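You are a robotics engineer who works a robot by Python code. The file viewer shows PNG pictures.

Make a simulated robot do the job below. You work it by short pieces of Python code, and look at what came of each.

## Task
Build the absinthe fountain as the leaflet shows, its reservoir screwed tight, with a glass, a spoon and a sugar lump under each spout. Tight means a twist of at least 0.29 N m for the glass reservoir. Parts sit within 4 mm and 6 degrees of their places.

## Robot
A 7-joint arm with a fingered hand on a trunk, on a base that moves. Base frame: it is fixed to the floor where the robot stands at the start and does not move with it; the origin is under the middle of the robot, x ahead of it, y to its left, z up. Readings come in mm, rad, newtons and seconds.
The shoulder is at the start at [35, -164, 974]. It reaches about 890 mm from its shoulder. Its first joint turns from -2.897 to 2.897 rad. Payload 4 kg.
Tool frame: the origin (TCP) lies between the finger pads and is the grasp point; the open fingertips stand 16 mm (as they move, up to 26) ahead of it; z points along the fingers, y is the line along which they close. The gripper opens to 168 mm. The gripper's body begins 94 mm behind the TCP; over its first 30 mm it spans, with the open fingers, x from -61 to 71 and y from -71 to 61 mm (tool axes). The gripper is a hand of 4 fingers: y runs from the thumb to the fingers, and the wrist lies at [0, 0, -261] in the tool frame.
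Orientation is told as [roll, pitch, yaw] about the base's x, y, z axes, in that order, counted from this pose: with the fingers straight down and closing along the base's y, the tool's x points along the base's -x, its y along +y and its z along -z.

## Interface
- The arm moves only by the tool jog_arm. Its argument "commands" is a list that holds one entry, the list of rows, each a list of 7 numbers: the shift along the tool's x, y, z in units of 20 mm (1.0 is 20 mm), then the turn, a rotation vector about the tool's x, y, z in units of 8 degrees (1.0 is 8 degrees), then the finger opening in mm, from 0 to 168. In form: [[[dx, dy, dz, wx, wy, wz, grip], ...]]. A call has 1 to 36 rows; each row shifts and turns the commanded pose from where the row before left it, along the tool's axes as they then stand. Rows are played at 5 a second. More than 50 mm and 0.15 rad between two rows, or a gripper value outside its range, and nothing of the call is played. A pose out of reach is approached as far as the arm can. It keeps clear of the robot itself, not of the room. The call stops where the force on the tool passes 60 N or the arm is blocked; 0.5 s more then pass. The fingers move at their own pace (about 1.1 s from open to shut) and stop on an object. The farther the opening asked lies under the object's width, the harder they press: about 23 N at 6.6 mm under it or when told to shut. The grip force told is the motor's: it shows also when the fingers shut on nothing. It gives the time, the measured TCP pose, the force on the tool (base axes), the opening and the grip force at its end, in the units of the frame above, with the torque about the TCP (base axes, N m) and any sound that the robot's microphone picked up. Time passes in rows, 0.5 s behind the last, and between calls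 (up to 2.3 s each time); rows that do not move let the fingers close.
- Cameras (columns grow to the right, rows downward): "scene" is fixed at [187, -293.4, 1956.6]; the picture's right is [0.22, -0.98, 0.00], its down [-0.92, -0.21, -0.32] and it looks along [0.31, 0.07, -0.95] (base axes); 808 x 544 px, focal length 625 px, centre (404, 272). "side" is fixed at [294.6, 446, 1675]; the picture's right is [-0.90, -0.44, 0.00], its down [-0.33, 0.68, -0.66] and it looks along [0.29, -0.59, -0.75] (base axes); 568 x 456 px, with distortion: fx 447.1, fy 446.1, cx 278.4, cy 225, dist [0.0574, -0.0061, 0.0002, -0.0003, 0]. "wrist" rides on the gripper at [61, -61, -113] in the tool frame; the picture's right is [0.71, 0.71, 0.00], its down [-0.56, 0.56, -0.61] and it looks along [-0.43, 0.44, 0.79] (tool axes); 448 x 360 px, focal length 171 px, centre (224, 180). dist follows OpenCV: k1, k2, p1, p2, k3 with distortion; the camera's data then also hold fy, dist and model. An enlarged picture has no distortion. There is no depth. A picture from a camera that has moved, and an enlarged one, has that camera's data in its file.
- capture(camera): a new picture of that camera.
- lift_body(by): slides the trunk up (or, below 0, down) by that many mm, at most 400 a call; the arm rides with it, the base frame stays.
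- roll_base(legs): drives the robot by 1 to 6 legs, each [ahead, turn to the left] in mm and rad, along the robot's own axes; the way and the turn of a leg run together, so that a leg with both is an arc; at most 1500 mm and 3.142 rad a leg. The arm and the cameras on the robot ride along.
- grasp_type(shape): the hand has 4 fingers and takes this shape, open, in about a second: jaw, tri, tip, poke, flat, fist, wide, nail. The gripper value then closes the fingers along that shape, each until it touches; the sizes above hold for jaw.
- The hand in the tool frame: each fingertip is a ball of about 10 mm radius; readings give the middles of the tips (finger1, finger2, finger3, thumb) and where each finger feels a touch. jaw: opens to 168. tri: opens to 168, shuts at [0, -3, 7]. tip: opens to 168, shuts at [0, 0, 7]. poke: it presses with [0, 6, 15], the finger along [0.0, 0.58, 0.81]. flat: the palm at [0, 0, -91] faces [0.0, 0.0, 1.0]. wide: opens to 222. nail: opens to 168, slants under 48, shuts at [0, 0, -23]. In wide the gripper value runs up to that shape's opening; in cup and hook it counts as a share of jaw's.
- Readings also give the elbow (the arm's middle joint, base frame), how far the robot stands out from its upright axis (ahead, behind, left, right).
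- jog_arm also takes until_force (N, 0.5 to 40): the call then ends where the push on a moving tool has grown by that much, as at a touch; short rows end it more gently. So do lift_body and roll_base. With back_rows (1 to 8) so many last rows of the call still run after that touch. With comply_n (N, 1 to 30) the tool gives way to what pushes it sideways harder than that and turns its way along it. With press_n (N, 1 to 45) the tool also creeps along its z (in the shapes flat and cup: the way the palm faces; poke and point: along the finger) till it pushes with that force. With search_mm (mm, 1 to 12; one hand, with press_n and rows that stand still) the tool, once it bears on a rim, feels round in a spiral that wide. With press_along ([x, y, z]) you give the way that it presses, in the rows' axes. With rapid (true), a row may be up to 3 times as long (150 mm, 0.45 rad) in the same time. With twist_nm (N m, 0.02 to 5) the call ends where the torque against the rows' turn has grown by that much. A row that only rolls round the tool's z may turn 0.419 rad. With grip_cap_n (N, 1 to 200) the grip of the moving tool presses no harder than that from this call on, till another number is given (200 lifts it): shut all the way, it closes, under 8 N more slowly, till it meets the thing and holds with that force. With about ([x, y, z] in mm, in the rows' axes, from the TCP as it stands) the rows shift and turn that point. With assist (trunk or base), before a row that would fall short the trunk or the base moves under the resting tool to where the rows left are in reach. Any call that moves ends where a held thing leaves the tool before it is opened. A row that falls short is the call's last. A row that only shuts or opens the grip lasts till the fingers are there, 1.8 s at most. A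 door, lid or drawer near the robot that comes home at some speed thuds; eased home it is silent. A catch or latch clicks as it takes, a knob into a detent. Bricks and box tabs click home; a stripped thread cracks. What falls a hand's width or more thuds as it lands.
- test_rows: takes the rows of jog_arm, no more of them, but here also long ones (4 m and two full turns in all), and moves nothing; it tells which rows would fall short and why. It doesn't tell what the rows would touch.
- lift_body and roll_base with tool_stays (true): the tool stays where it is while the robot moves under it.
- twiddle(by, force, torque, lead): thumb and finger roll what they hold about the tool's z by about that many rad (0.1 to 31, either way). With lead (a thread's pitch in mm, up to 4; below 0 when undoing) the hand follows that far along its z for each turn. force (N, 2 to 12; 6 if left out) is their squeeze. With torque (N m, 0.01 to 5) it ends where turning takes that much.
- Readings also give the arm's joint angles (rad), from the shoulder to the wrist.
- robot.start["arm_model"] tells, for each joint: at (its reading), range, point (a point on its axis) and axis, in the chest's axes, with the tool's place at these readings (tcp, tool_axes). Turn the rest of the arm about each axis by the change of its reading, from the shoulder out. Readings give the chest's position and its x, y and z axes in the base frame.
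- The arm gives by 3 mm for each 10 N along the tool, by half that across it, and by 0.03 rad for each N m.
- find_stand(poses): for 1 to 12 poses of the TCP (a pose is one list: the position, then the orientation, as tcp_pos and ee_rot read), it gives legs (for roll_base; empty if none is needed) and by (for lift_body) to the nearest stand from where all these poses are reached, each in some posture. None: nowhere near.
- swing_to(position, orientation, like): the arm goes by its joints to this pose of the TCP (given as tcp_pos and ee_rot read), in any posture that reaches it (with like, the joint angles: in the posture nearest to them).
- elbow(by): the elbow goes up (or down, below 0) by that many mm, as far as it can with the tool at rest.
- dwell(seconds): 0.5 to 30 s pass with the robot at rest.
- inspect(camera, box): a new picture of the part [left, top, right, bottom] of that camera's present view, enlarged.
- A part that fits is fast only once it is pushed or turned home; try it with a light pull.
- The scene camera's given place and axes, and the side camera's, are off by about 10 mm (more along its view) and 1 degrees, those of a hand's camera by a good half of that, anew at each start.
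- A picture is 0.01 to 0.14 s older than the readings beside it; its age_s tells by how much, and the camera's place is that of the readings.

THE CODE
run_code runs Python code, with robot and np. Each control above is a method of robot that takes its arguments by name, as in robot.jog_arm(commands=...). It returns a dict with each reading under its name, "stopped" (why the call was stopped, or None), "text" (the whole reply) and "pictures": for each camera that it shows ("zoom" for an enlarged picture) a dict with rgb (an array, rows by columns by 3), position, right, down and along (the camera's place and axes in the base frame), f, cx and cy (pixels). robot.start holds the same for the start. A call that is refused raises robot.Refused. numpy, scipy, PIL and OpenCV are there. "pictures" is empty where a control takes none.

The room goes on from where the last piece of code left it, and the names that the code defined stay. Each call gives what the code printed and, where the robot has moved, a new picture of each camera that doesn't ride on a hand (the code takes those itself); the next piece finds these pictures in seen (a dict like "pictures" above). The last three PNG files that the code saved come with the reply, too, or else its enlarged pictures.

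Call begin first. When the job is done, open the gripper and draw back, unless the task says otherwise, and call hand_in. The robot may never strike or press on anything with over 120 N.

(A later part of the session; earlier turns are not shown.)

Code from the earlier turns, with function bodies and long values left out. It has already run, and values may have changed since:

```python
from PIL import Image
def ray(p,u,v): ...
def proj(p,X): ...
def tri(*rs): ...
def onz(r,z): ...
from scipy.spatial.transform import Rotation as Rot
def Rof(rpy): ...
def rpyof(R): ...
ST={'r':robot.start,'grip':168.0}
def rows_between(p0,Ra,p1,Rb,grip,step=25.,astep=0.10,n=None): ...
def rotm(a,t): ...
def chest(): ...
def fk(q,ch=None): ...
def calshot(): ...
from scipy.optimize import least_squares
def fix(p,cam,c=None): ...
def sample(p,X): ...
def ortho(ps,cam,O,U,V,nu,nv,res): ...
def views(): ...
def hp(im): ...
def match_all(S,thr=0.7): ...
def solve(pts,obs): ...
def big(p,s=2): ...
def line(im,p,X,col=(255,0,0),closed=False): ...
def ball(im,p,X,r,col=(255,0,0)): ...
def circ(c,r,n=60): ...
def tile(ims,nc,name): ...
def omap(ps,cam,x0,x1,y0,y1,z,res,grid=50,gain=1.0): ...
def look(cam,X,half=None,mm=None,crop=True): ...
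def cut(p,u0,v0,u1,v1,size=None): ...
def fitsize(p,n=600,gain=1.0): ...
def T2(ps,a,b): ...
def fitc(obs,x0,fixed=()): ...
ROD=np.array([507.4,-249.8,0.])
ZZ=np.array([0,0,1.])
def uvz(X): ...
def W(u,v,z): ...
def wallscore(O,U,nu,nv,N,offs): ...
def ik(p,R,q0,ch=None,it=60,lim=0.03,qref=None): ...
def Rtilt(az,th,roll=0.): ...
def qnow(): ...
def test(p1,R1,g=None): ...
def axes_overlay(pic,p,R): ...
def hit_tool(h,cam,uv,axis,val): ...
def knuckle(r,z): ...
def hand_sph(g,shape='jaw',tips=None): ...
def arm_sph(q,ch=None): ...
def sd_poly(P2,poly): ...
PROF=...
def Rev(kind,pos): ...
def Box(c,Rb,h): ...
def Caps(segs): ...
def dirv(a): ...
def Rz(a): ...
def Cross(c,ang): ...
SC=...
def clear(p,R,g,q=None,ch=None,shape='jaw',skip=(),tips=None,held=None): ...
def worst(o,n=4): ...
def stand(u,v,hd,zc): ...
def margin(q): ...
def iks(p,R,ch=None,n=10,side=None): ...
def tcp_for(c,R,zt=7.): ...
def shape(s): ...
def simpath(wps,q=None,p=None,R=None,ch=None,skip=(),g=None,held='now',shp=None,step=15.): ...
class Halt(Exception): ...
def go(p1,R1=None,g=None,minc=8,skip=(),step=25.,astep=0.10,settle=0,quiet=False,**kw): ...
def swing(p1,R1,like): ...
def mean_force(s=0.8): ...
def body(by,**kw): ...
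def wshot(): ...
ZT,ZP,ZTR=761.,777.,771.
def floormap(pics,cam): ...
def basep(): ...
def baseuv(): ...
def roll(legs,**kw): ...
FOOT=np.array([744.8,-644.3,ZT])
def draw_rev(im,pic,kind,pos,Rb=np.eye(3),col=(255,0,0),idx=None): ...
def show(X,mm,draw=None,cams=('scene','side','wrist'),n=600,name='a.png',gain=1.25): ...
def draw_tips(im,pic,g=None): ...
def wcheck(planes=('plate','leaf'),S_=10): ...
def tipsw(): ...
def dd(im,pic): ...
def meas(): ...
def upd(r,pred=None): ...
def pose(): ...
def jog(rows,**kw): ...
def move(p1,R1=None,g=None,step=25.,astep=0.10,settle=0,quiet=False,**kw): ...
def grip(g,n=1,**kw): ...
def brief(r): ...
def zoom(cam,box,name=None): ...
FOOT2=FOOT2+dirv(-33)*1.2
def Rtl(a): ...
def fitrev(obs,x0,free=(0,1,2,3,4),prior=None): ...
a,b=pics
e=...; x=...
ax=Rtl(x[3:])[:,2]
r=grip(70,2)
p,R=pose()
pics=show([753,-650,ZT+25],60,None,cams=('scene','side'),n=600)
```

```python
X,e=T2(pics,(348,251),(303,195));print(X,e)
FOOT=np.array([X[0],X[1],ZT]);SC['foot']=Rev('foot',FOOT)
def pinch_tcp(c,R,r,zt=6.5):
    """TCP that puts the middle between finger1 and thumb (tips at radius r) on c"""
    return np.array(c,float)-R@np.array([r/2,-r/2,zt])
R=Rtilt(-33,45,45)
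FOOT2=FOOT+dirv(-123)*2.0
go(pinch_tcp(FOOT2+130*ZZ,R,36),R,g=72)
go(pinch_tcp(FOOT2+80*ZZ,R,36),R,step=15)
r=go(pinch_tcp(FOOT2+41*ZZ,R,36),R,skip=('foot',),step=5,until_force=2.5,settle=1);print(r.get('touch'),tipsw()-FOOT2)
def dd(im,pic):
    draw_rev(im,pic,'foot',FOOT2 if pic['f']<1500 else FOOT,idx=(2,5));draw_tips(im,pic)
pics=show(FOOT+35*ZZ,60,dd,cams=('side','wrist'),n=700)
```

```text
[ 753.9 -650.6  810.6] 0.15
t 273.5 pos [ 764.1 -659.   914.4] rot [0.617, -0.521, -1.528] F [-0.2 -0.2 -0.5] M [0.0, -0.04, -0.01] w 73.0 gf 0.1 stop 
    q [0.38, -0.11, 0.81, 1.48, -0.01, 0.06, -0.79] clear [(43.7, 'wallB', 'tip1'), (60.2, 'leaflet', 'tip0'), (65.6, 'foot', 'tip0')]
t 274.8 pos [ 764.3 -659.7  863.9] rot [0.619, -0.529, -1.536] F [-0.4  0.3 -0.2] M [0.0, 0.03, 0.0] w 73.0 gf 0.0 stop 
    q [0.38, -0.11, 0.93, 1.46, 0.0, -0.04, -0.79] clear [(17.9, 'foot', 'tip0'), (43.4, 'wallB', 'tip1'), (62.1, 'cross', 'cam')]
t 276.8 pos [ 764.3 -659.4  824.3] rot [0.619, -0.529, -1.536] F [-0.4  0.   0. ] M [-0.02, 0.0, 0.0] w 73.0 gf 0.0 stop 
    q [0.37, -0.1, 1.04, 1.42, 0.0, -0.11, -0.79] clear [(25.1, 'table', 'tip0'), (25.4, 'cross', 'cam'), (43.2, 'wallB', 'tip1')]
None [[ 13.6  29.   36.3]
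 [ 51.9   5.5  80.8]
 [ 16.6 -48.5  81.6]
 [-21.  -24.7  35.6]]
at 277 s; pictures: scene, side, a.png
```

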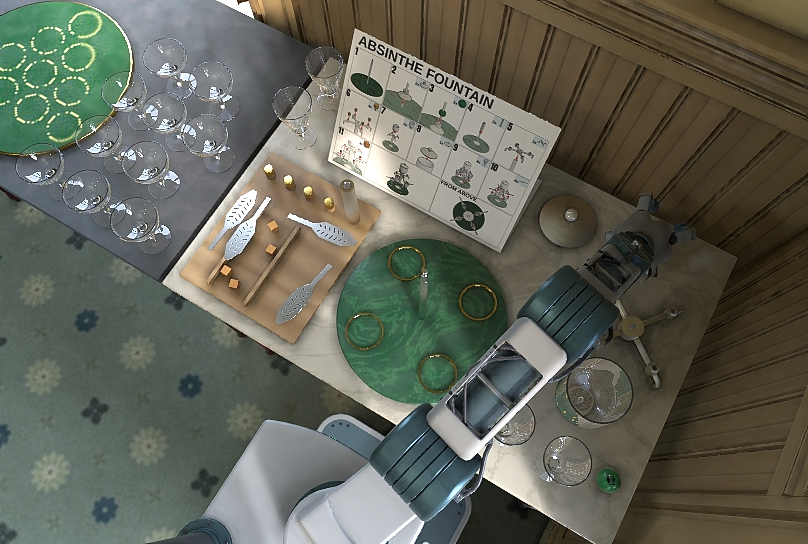

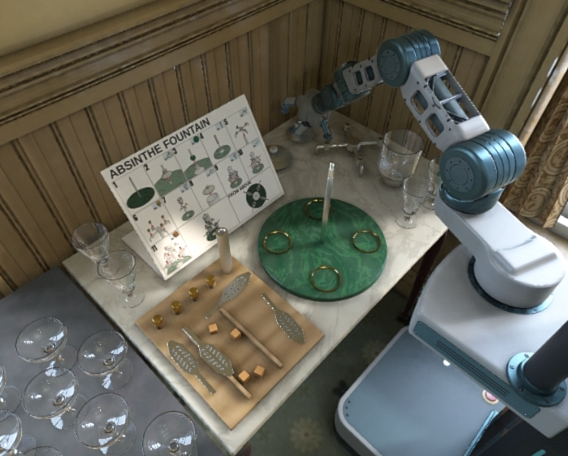

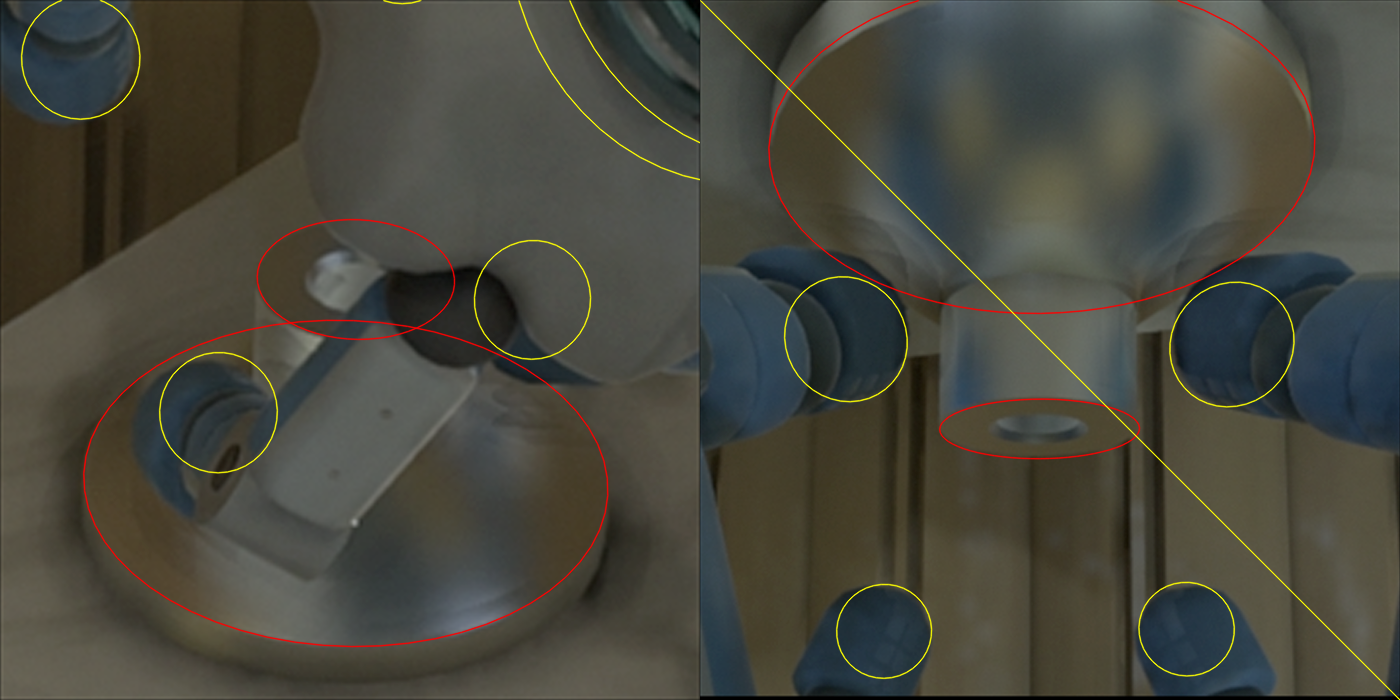

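```python
def gstep(g,n=3,**kw):
    r=grip(g,n,**kw);print(g,'w',r['grip_width'],'gf',r['grip_force'],'F',r['force'],'tips',r['fingertips'],'touch',r.get('touch'));return r
gstep(56,grip_cap_n=23);gstep(51);gstep(46);gstep(42)
print(tipsw()-FOOT2)
def draw_tips(im,pic,g=None):
    p,R=pose()
    for t in ST['r']['fingertips']: ball(im,pic,p+R@np.array(t),10,(255,255,0))
pics=show(FOOT+35*ZZ,60,dd,cams=('side','wrist'),n=700)
```

```text
56 w 53.2 gf 0.8 F [0.0, 0.1, 1.1] tips [[35.1, 0.0, 5.9], [0.4, 32.1, 5.9], [-33.2, -0.5, 6.1], [0.0, -36.4, 6.5]] touch [[29.0, -4.7, 6.6], None, None, [4.8, -28.9, 7.4]]
51 w 50.6 gf 0.8 F [0.0, -0.3, 0.1] tips [[35.1, 0.0, 5.9], [0.1, 30.7, 5.5], [-32.5, -0.4, 5.9], [0.4, -34.8, 6.4]] touch [[28.6, -4.7, 7.6], None, None, [4.9, -28.6, 8.6]]
46 w 48.4 gf 8.1 F [0.6, -0.7, 0.0] tips [[33.8, -0.1, 6.4], [-0.4, 25.1, 4.1], [-26.9, 0.0, 4.0], [-0.4, -34.4, 6.2]] touch [[27.6, -3.8, 7.5], None, None, [3.9, -28.2, 6.8]]
42 w 43.8 gf 9.4 F [-0.1, 0.2, -0.3] tips [[31.5, 0.6, 5.5], [0.3, 11.7, -0.7], [-14.5, 0.7, -0.8], [-0.1, -32.7, 6.3]] touch [[27.1, -2.4, 6.8], None, None, [4.3, -26.7, 6.8]]
[[ 14.5  18.   43.7]
 [ 20.8  -3.1  69.3]
 [ 12.3 -19.3  71.3]
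 [-10.8 -20.3  42.3]]
at 282 s; pictures: scene, side, a.png
```

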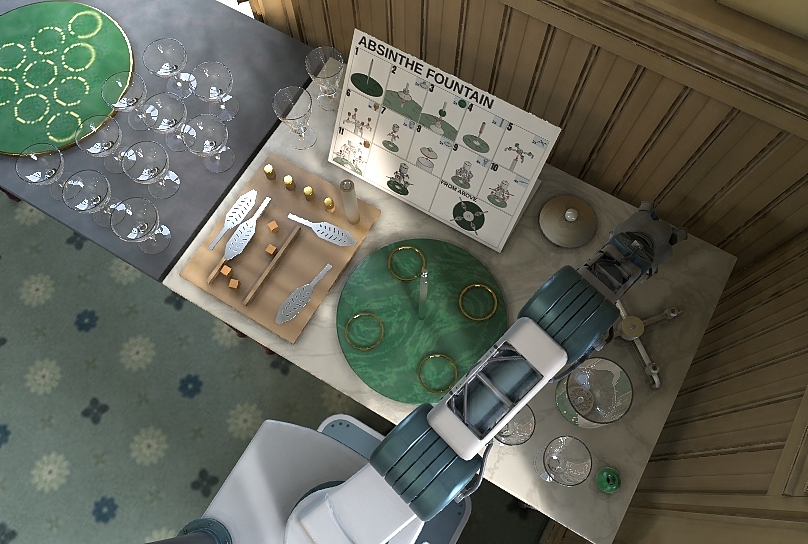

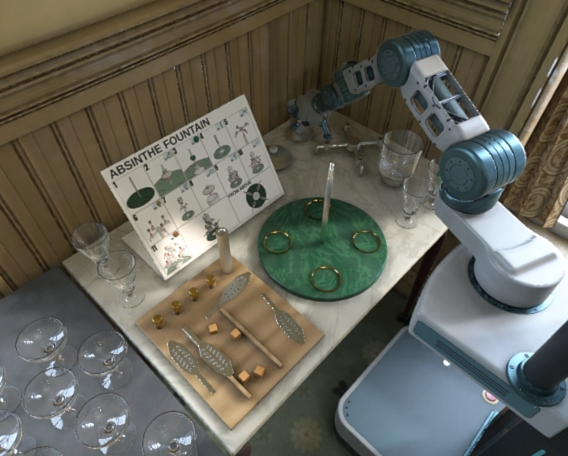

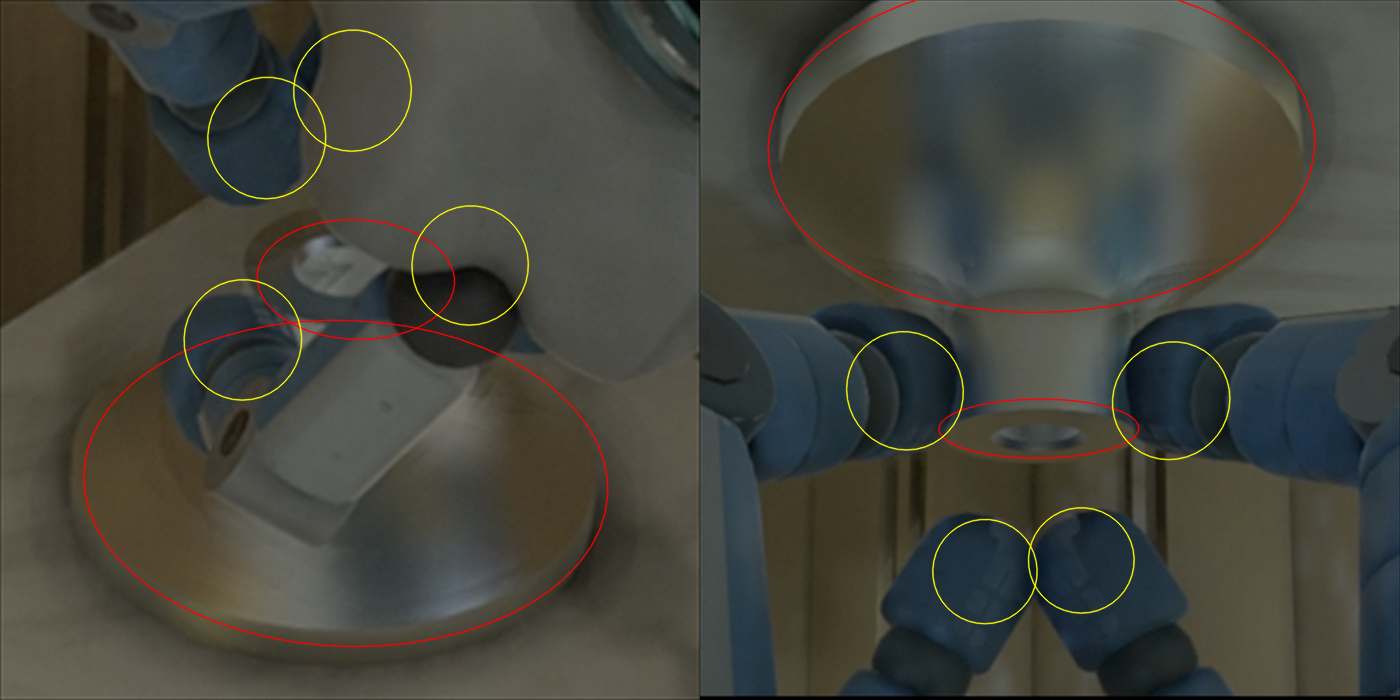

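```python
p,R=pose();F0=mean_force()[0]
r=move(p+15*ZZ,R,step=3,settle=3);print(r.get('touch'),r['fingertips'],mean_force()[0]-F0)
r=upd(robot.dwell(seconds=3));print(r['fingertips'],r['grip_force'],r['grip_width'])
pics=show(FOOT+45*ZZ,65,None,cams=('side','wrist'),n=700)
```

```text
t 285.6 pos [ 764.3 -659.3  839.6] rot [0.617, -0.52, -1.535] F [-0.6  0.9 -2.6] M [-0.03, -0.03, 0.01] w 45.2 gf 11.0 stop 
[[26.7, -3.9, 7.6], None, None, [4.1, -27.4, 6.5]] [[32.8, 0.3, 5.8], [-0.3, 16.4, 0.5], [-17.4, 0.5, 0.7], [-0.9, -32.9, 5.8]] [-0.5  0.3 -2.1]
[[32.7, 0.2, 6.2], [-0.1, 17.2, 0.5], [-18.4, -0.3, 2.0], [0.3, -32.9, 6.3]] 9.4 44.2
at 289 s; pictures: scene, side, a.png
```

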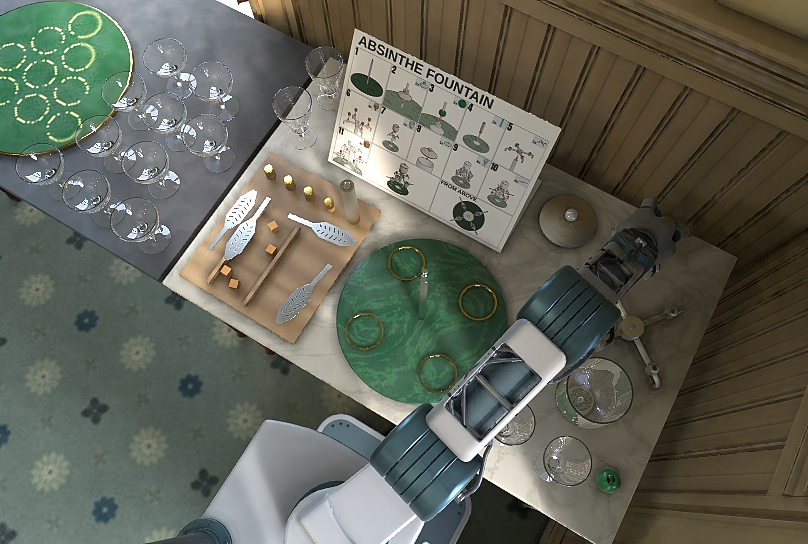

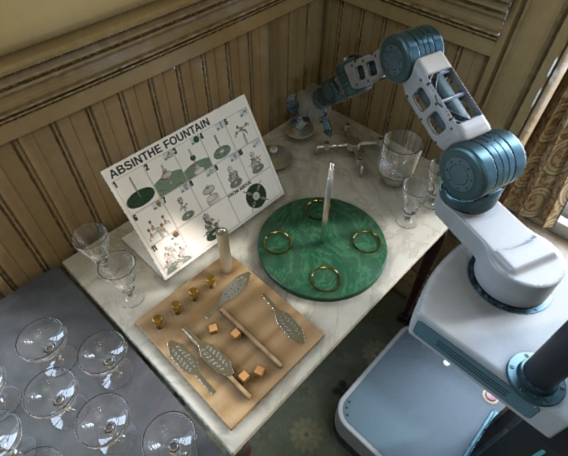

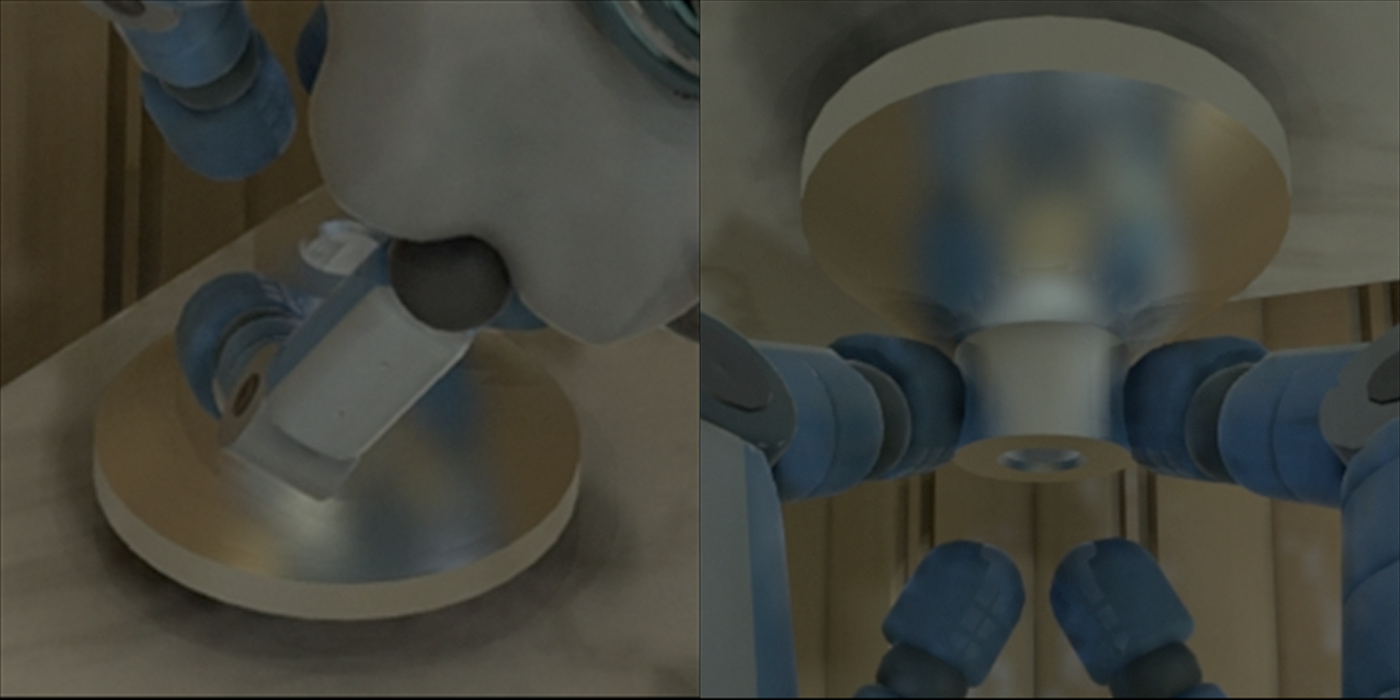

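```python
def inhand(box=(150,55,300,175)):
    return zoom('wrist',box)
A0=inhand()
p,R=pose()
for d in([0,0,15],[-20,10,15],[0,0,5],[-20,10,20],[0,0,10]): move(p+np.array(d),R,step=20,quiet=True)
r=upd(robot.dwell(seconds=15));print(r['fingertips'],r['grip_force'],r['grip_width'],r['force'])
A1=inhand()
Image.fromarray(np.hstack([big(A0)['rgb'],np.dstack([big(A0)['rgb'][...,1],big(A1)['rgb'][...,1],big(A1)['rgb'][...,1]])*2])).save('a.png')
```

```text
[[31.8, 0.6, 6.3], [0.1, 16.4, 0.4], [-17.7, 0.1, -0.3], [-0.4, -31.8, 5.3]] 10.8 44.9 [-0.1, -0.2, -2.5]
at 309 s; pictures: scene, side, a.png
```

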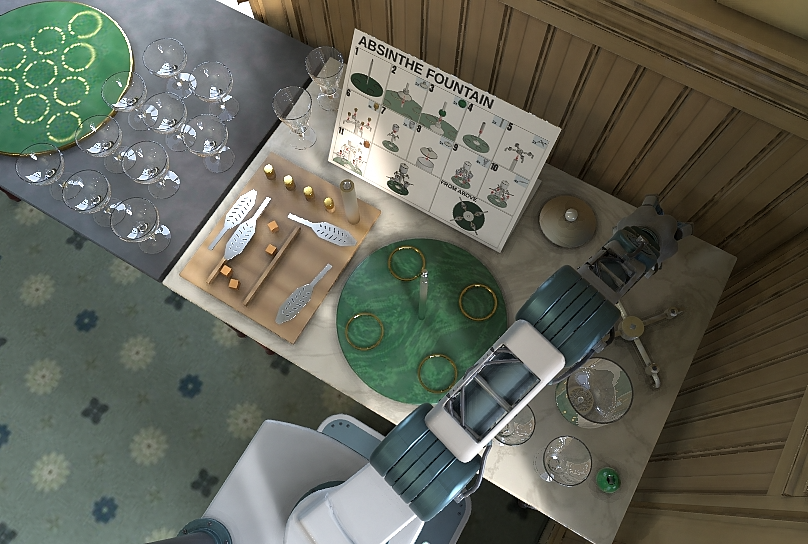

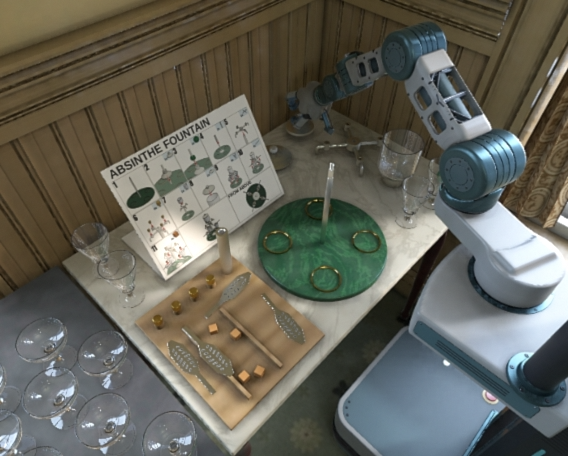

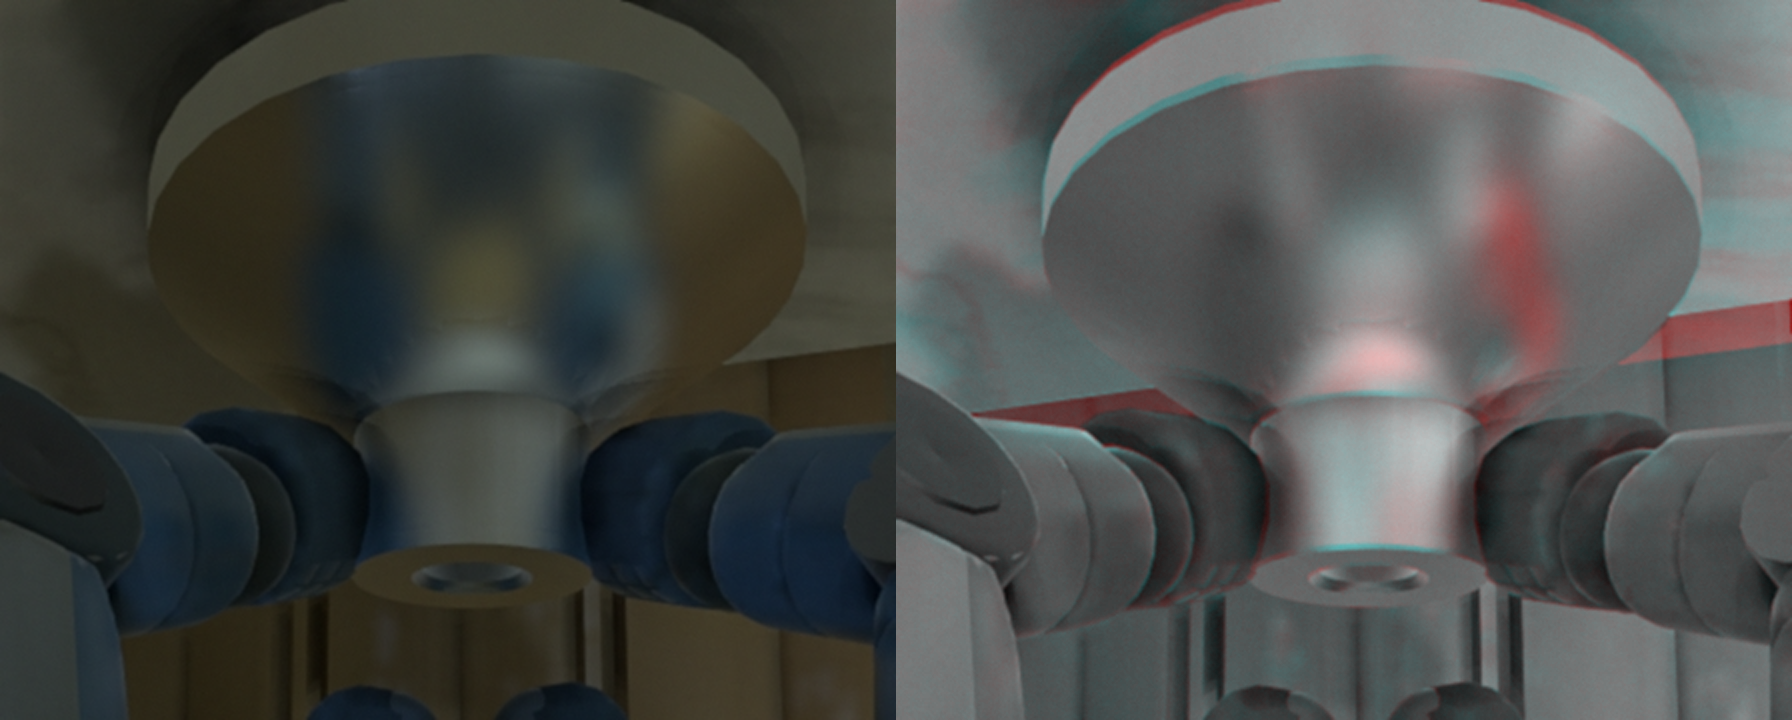

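```python
def held_rev(kind,pos,Rb=np.eye(3)):
    p,R=pose();C=[];pr=[q for q in PROF[kind] if q[0]>0]
    for (r0,z0),(r1,z1) in zip(pr,pr[1:]+[pr[-1]]):
        for s in np.linspace(0,1,max(1,int(np.hypot(r1-r0,z1-z0)/10)),endpoint=False):
            r_=r0+(r1-r0)*s;C.append(circ([0,0,z0+(z1-z0)*s],r_,max(8,int(r_*0.7))))
    C=np.vstack(C)@Rb.T+pos
    return ((C-p)@R,np.zeros(len(C)))
def hold(name,kind,pos,Rb=np.eye(3)):
    p,R=pose();SC.pop(name,None);ST['held']=held_rev(kind,pos,Rb);ST['obj']=(R.T@(np.array(pos)-p),R.T@Rb)
def objpose():
    p,R=pose();return p+R@ST['obj'][0],R@ST['obj'][1]
def tcp_obj(pos,R): return np.array(pos,float)-R@ST['obj'][0]
hold('foot','foot',FOOT2+dirv(-33)*3+24*ZZ)
p,R=pose()
go(p+60*ZZ-dirv(-33)*10,R,step=15)
go(p+300*ZZ-dirv(-33)*40,R,step=20)
roll([(-190,0)])
R=Rtilt(-15,45,45)
q,e,mn=simpath([(tcp_obj(ROD+1075*ZZ,R),R),(tcp_obj(ROD+900*ZZ,R),R)],skip=('rod',));print(q.round(2).tolist(),e,worst(mn))
go(tcp_obj(ROD+1080*ZZ,R),R,step=15,settle=2)
print(ST['r']['fingertips'])
pics=show(ROD+1095*ZZ,65,None)
```

```text
t 310.5 pos [ 755.3 -653.2  910.1] rot [0.618, -0.519, -1.536] F [ 0.1 -0.2 -2.6] M [-0.04, -0.01, 0.0] w 44.0 gf 9.1 stop 
    q [0.38, -0.11, 0.79, 1.54, -0.0, 0.03, -0.78] clear [(36.0, 'table', 'held'), (56.0, 'wallB', 'held'), (57.1, 'lid', 'held')]
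t 313.6 pos [ 729.9 -637.  1150.3] rot [0.618, -0.519, -1.536] F [ 0.1  0.5 -2.5] M [-0.04, -0.02, -0.01] w 44.5 gf 7.8 stop 
    q [0.36, -0.09, 0.35, 1.36, -0.01, 0.65, -0.78] clear [(64.5, 'wallB', 'held'), (84.6, 'cross', 'held'), (86.9, 'g1', 'link1')]
t 315.8 pos [ 546.1 -579.  1151. ] rot [0.618, -0.519, -1.536] F [-0.2  0.2 -3.2] M [-0.01, 0.01, -0.01] w 45.4 gf 9.5 stop 
    base (np.float64(-657.4), np.float64(-79.3), np.float64(-18.0)) out [820.0, 255.0, 267.0, 280.0]
[-0.01, -0.33, 0.12, 2.41, 0.21, -0.15, -0.55] 6.596249707867668e-06 [(122.7, 'plate', 'held'), (138.8, 'table', 'held'), (156.6, 'g1', 'knuckle3'), (173.6, 'wallR', 'knuckle2')]
t 321.2 pos [ 516.7 -251.4 1145.8] rot [0.618, -0.518, -1.219] F [ 0.   0.3 -2.7] M [-0.02, -0.01, 0.0] w 44.8 gf 9.4 stop 
    q [-0.02, -0.31, -0.23, 2.06, 0.22, 0.53, -0.7] clear [(29.5, 'rod', 'held'), (173.6, 'wallR', 'knuckle2'), (176.3, 'res', 'held')]
[[31.8, 0.6, 6.3], [0.2, 19.6, 1.5], [-20.4, -0.4, 2.0], [-0.6, -32.2, 5.9]]
at 321 s; pictures: scene, side, a.png
```

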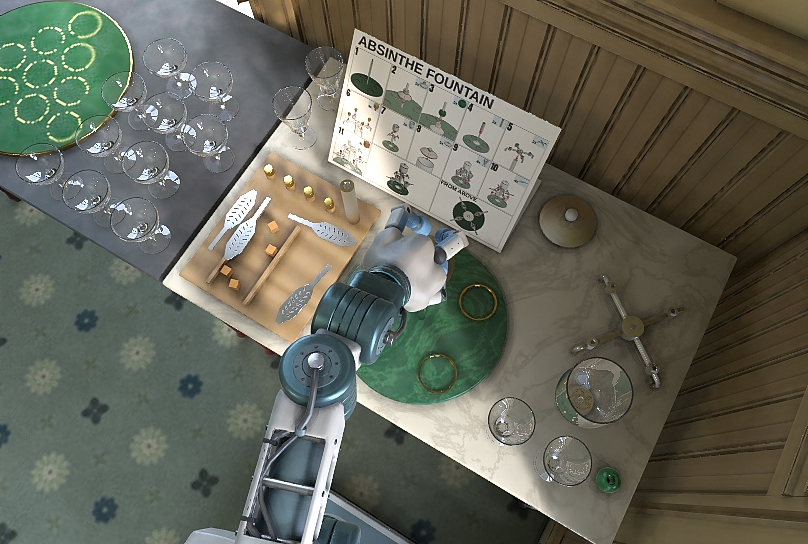

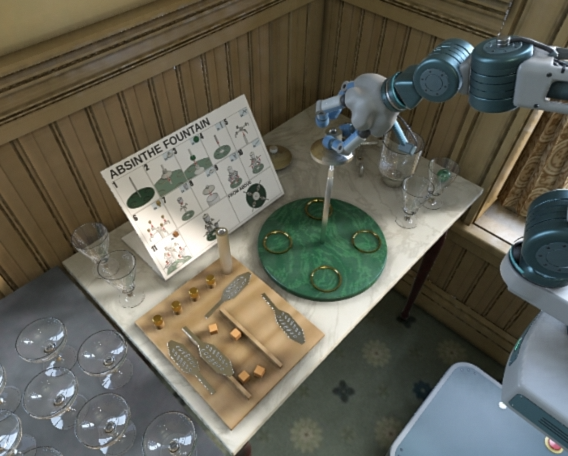

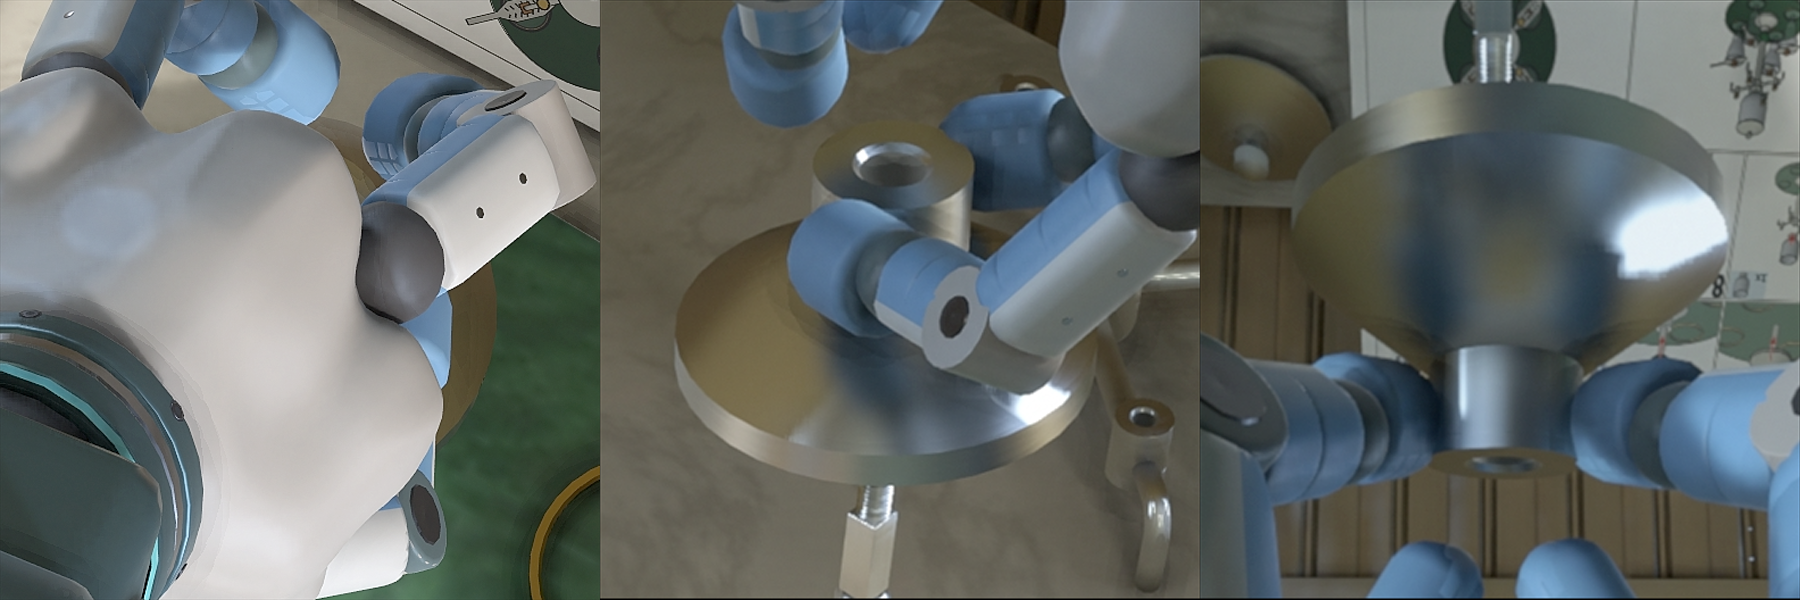

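```python
s_,a,b=pics
x,e=fitrev([(a,45.6,7.7,[(76,330),(100,397),(200,445),(280,455),(380,443),(470,400),(120,255),(190,222)]),(a,45.6,0,[(280,485)]),(a,0,50,[(293,165)]),
 (b,45.6,7.7,[(93,235),(310,131),(528,232),(150,170),(470,168)]),(b,45.6,0,[(310,83)]),(b,0,50,[(303,465)]),(s_,45.6,7.7,[(496,320),(470,410),(340,120)])],[*ROD[:2],1080,0,0])
def lean(x,az): ax=Rtl(x[3:])[:,2];return 'lean fwd %.1f left %.1f'%(np.degrees(ax@dirv(az)),np.degrees(ax@dirv(az+90)))
print(x[:3]-ROD,e,lean(x,-15))
def draw_rod(im,pic,col=(0,255,0)):
    line(im,pic,np.array([ROD+ZZ*990,ROD+ZZ*1130]),col)
    line(im,pic,circ(ROD+ZZ*1051,3),col);line(im,pic,circ(ROD+ZZ*1032.6,5.6),col)
def redraw(pics,draw,name='a.png'):
    ims=[]
    for pic in pics:
        im=pic['rgb'].copy();draw(im,pic);ims.append(im)
    tile(ims,len(pics),name)
redraw(pics,lambda im,p:(draw_rev(im,p,'foot',x[:3],Rtl(x[3:]),idx=(1,2,5)),draw_rod(im,p)))
```

```text
[   1.5    2.2 1080.1] 1.26 lean fwd 5.6 left -1.1
at 321 s; pictures: a.png
```

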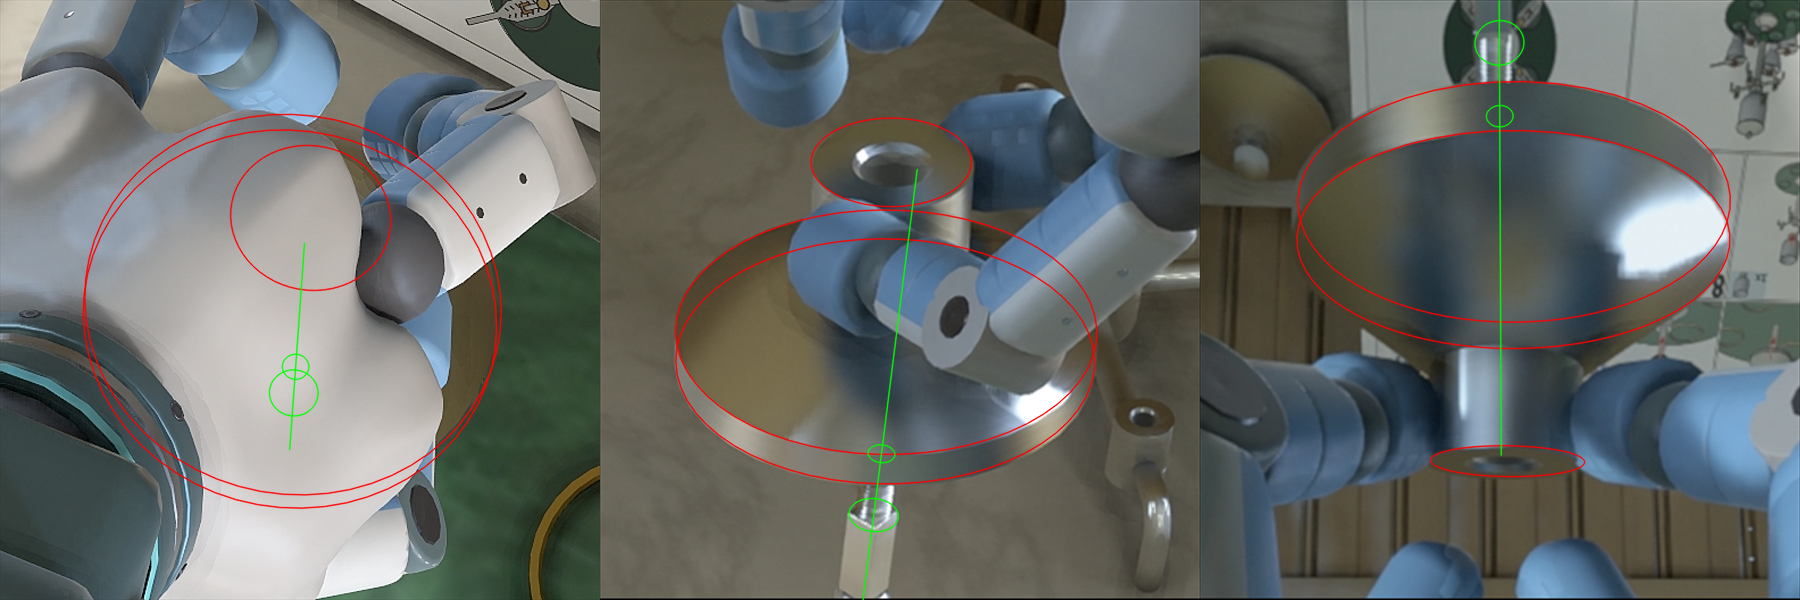

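```python
def level(x,kind):
    """take a fitted pose as the held thing's; return the tool turn that stands it upright"""
    p,R=pose();Rb=Rtl(x[3:]);hold('_',kind,x[:3],Rb);return Rb.T@R
R=level(x,'foot')
go(tcp_obj(ROD+1060*ZZ,R),R,step=6,astep=0.03,settle=1,minc=4)
o,Rb=objpose()
pics=show(ROD+1075*ZZ,65,lambda im,p:(draw_rev(im,p,'foot',o,Rb,idx=(1,2,5)),draw_rod(im,p)),cams=('side','wrist'),n=700)
```

```text
t 322.7 pos [ 509.  -250.  1126.5] rot [0.693, -0.591, -1.258] F [ 0.8  0.3 -1.9] M [0.01, -0.04, 0.03] w 44.0 gf 7.6 stop 
    q [-0.04, -0.33, -0.29, 2.25, 0.27, 0.32, -0.68] clear [(39.0, 'rod', 'held'), (239.8, 'tube', 'held'), (239.9, 'g1', 'held')]
at 323 s; pictures: scene, side, a.png
```

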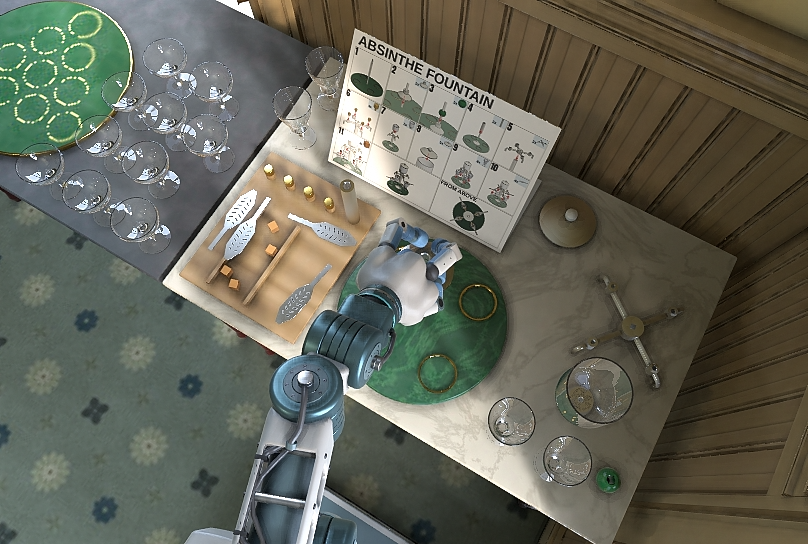

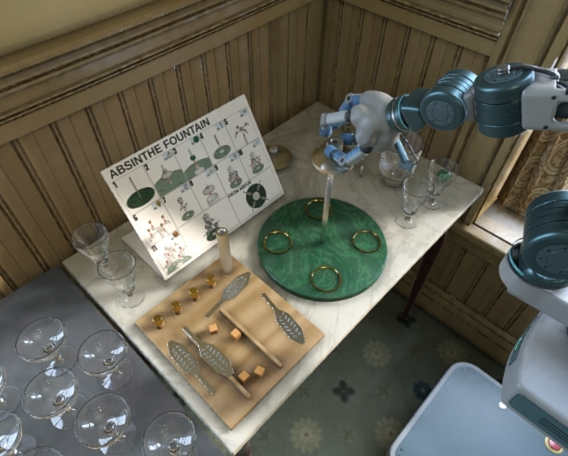

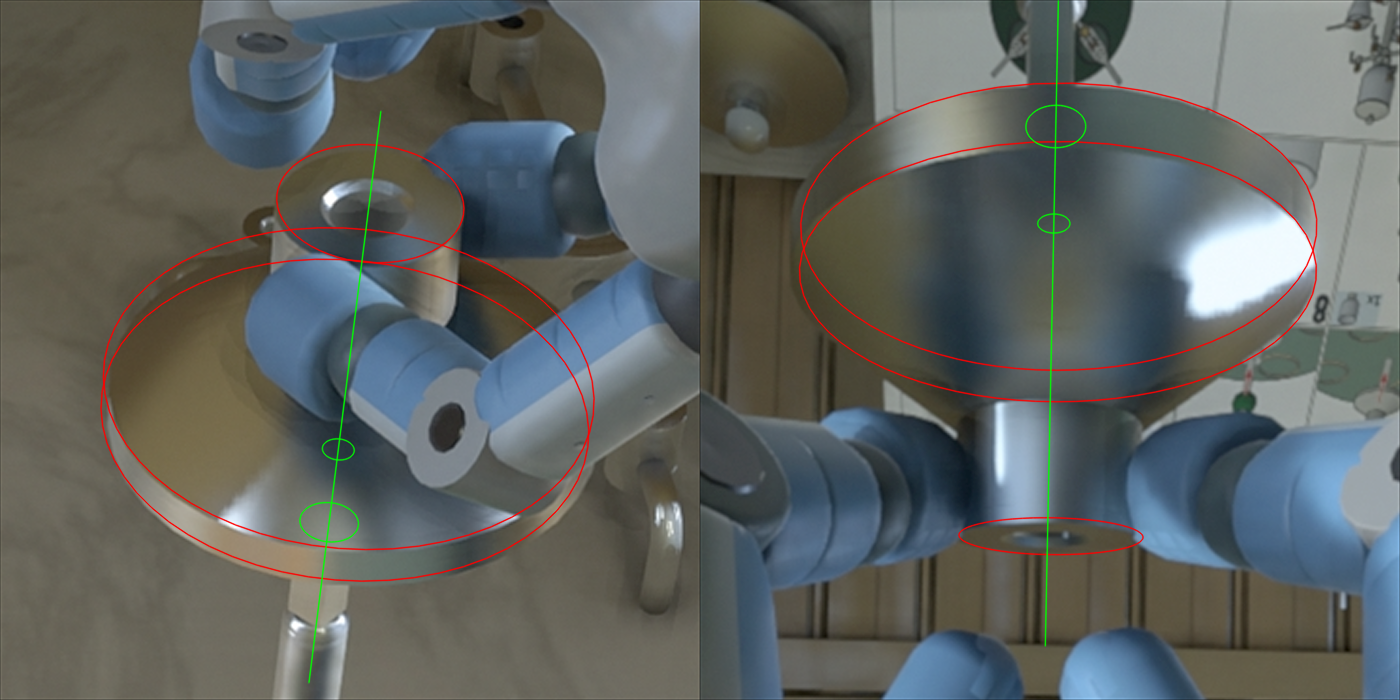

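```python
p,R=pose()
r=go(tcp_obj(ROD+1020*ZZ,R),R,skip=('rod',),step=2.5,until_force=2.5)
if not r['stopped']: r=go(tcp_obj(ROD+960*ZZ,R),R,skip=('rod',),step=4,until_force=2.5)
print(r['fingertips'],r.get('touch'))
o,Rb=objpose()
pics=show(o+35*ZZ,80,lambda im,p:(draw_rev(im,p,'foot',o,Rb,idx=(1,2,5))),cams=('side','wrist'),n=700)
```

```text
t 326.7 pos [ 509.2 -250.6 1086.4] rot [0.704, -0.592, -1.266] F [-0.3 -0.3 -2.5] M [-0.02, 0.0, 0.0] w 44.1 gf 7.7 stop 
    q [-0.04, -0.33, -0.23, 2.36, 0.26, 0.15, -0.63] clear [(213.7, 'g1', 'held'), (218.8, 'tube', 'held'), (242.8, 'plate', 'held')]
t 330.4 pos [ 509.6 -250.7 1026.1] rot [0.696, -0.592, -1.26] F [ 0.2 -0.2 -3.2] M [0.01, -0.06, -0.02] w 44.8 gf 9.6 stop 
    q [-0.04, -0.32, -0.09, 2.46, 0.25, -0.08, -0.57] clear [(182.8, 'plate', 'held'), (183.8, 'g1', 'held'), (198.8, 'tube', 'held')]
[[30.4, -0.1, 6.3], [0.3, 16.2, 0.4], [-18.2, 0.1, 0.5], [0.5, -31.7, 6.0]] [[25.7, -3.6, 6.8], None, None, [4.5, -26.2, 7.4]]
at 330 s; pictures: scene, side, a.png
```

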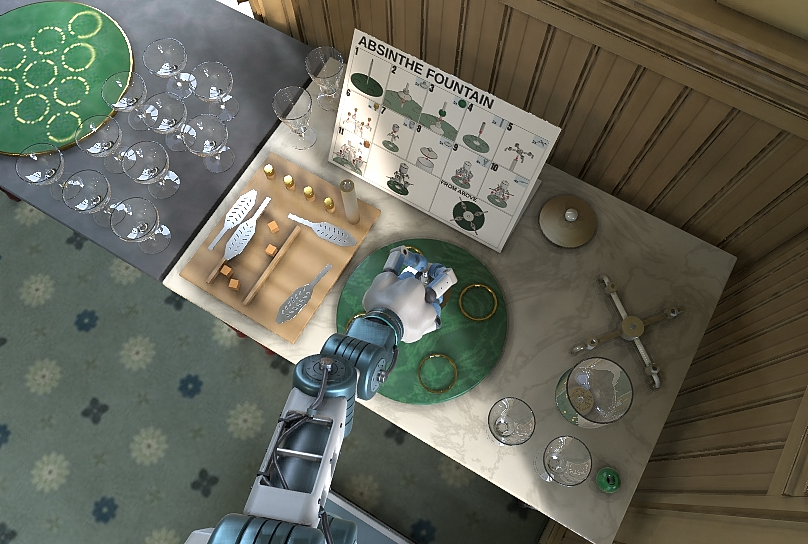

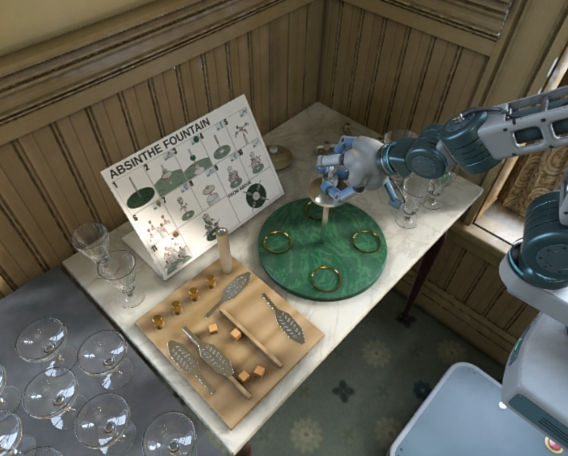

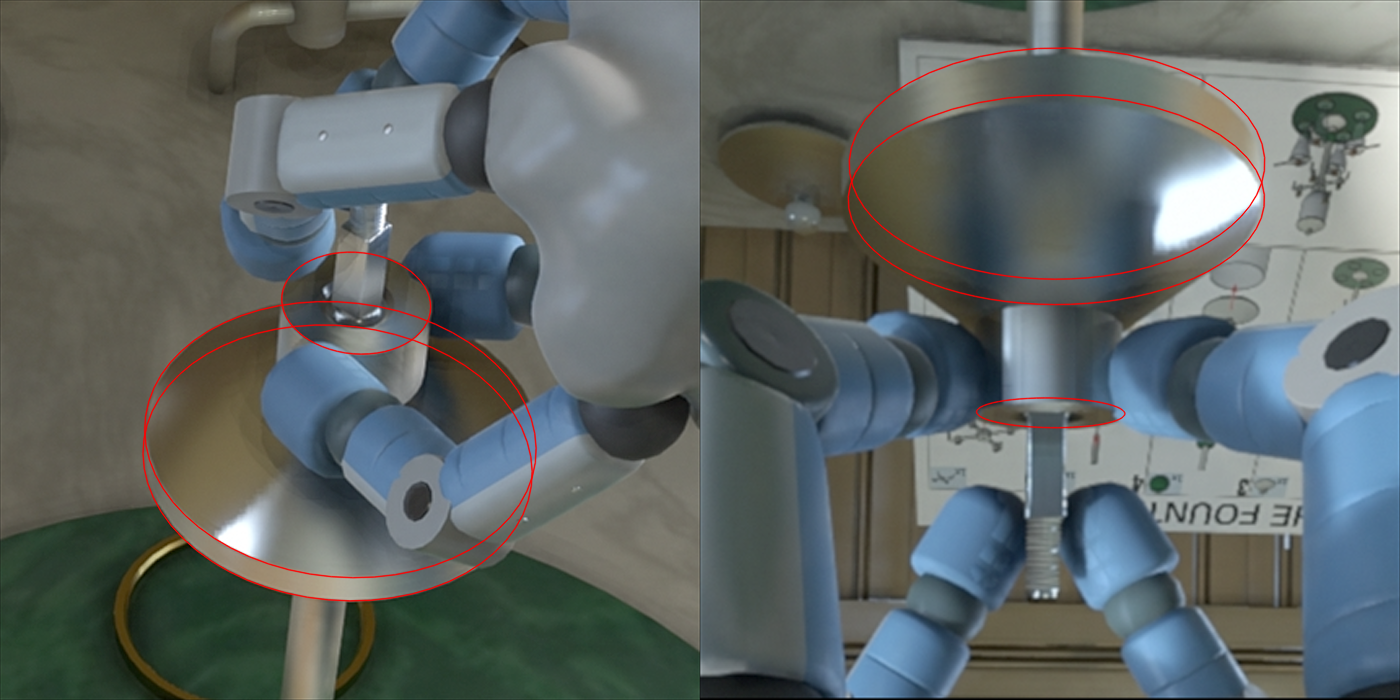

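```python
r=body(-160,until_force=3)
if not r['stopped']: r=body(-35,until_force=3)
o,Rb=objpose();print(o-ROD,mean_force())
```

```text
t 341.3 pos [ 509.8 -249.9  866.4] rot [0.696, -0.592, -1.26] F [-1.8  0.7 -2.4] M [-0.04, 0.01, 0.01] w 44.8 gf 9.6 stop 
t 343.6 pos [ 508.8 -250.3  842.5] rot [0.696, -0.592, -1.26] F [-1.6  0.5  0.7] M [0.0, 0.02, 0.0] w 44.4 gf 7.2 stop the force on the tool changed by as much as was asked; the c
[ -0.7   0.2 776.2] (array([-0.8, -0.8,  0. ]), array([0., 0., 0.]))
at 344 s; pictures: scene, side
```

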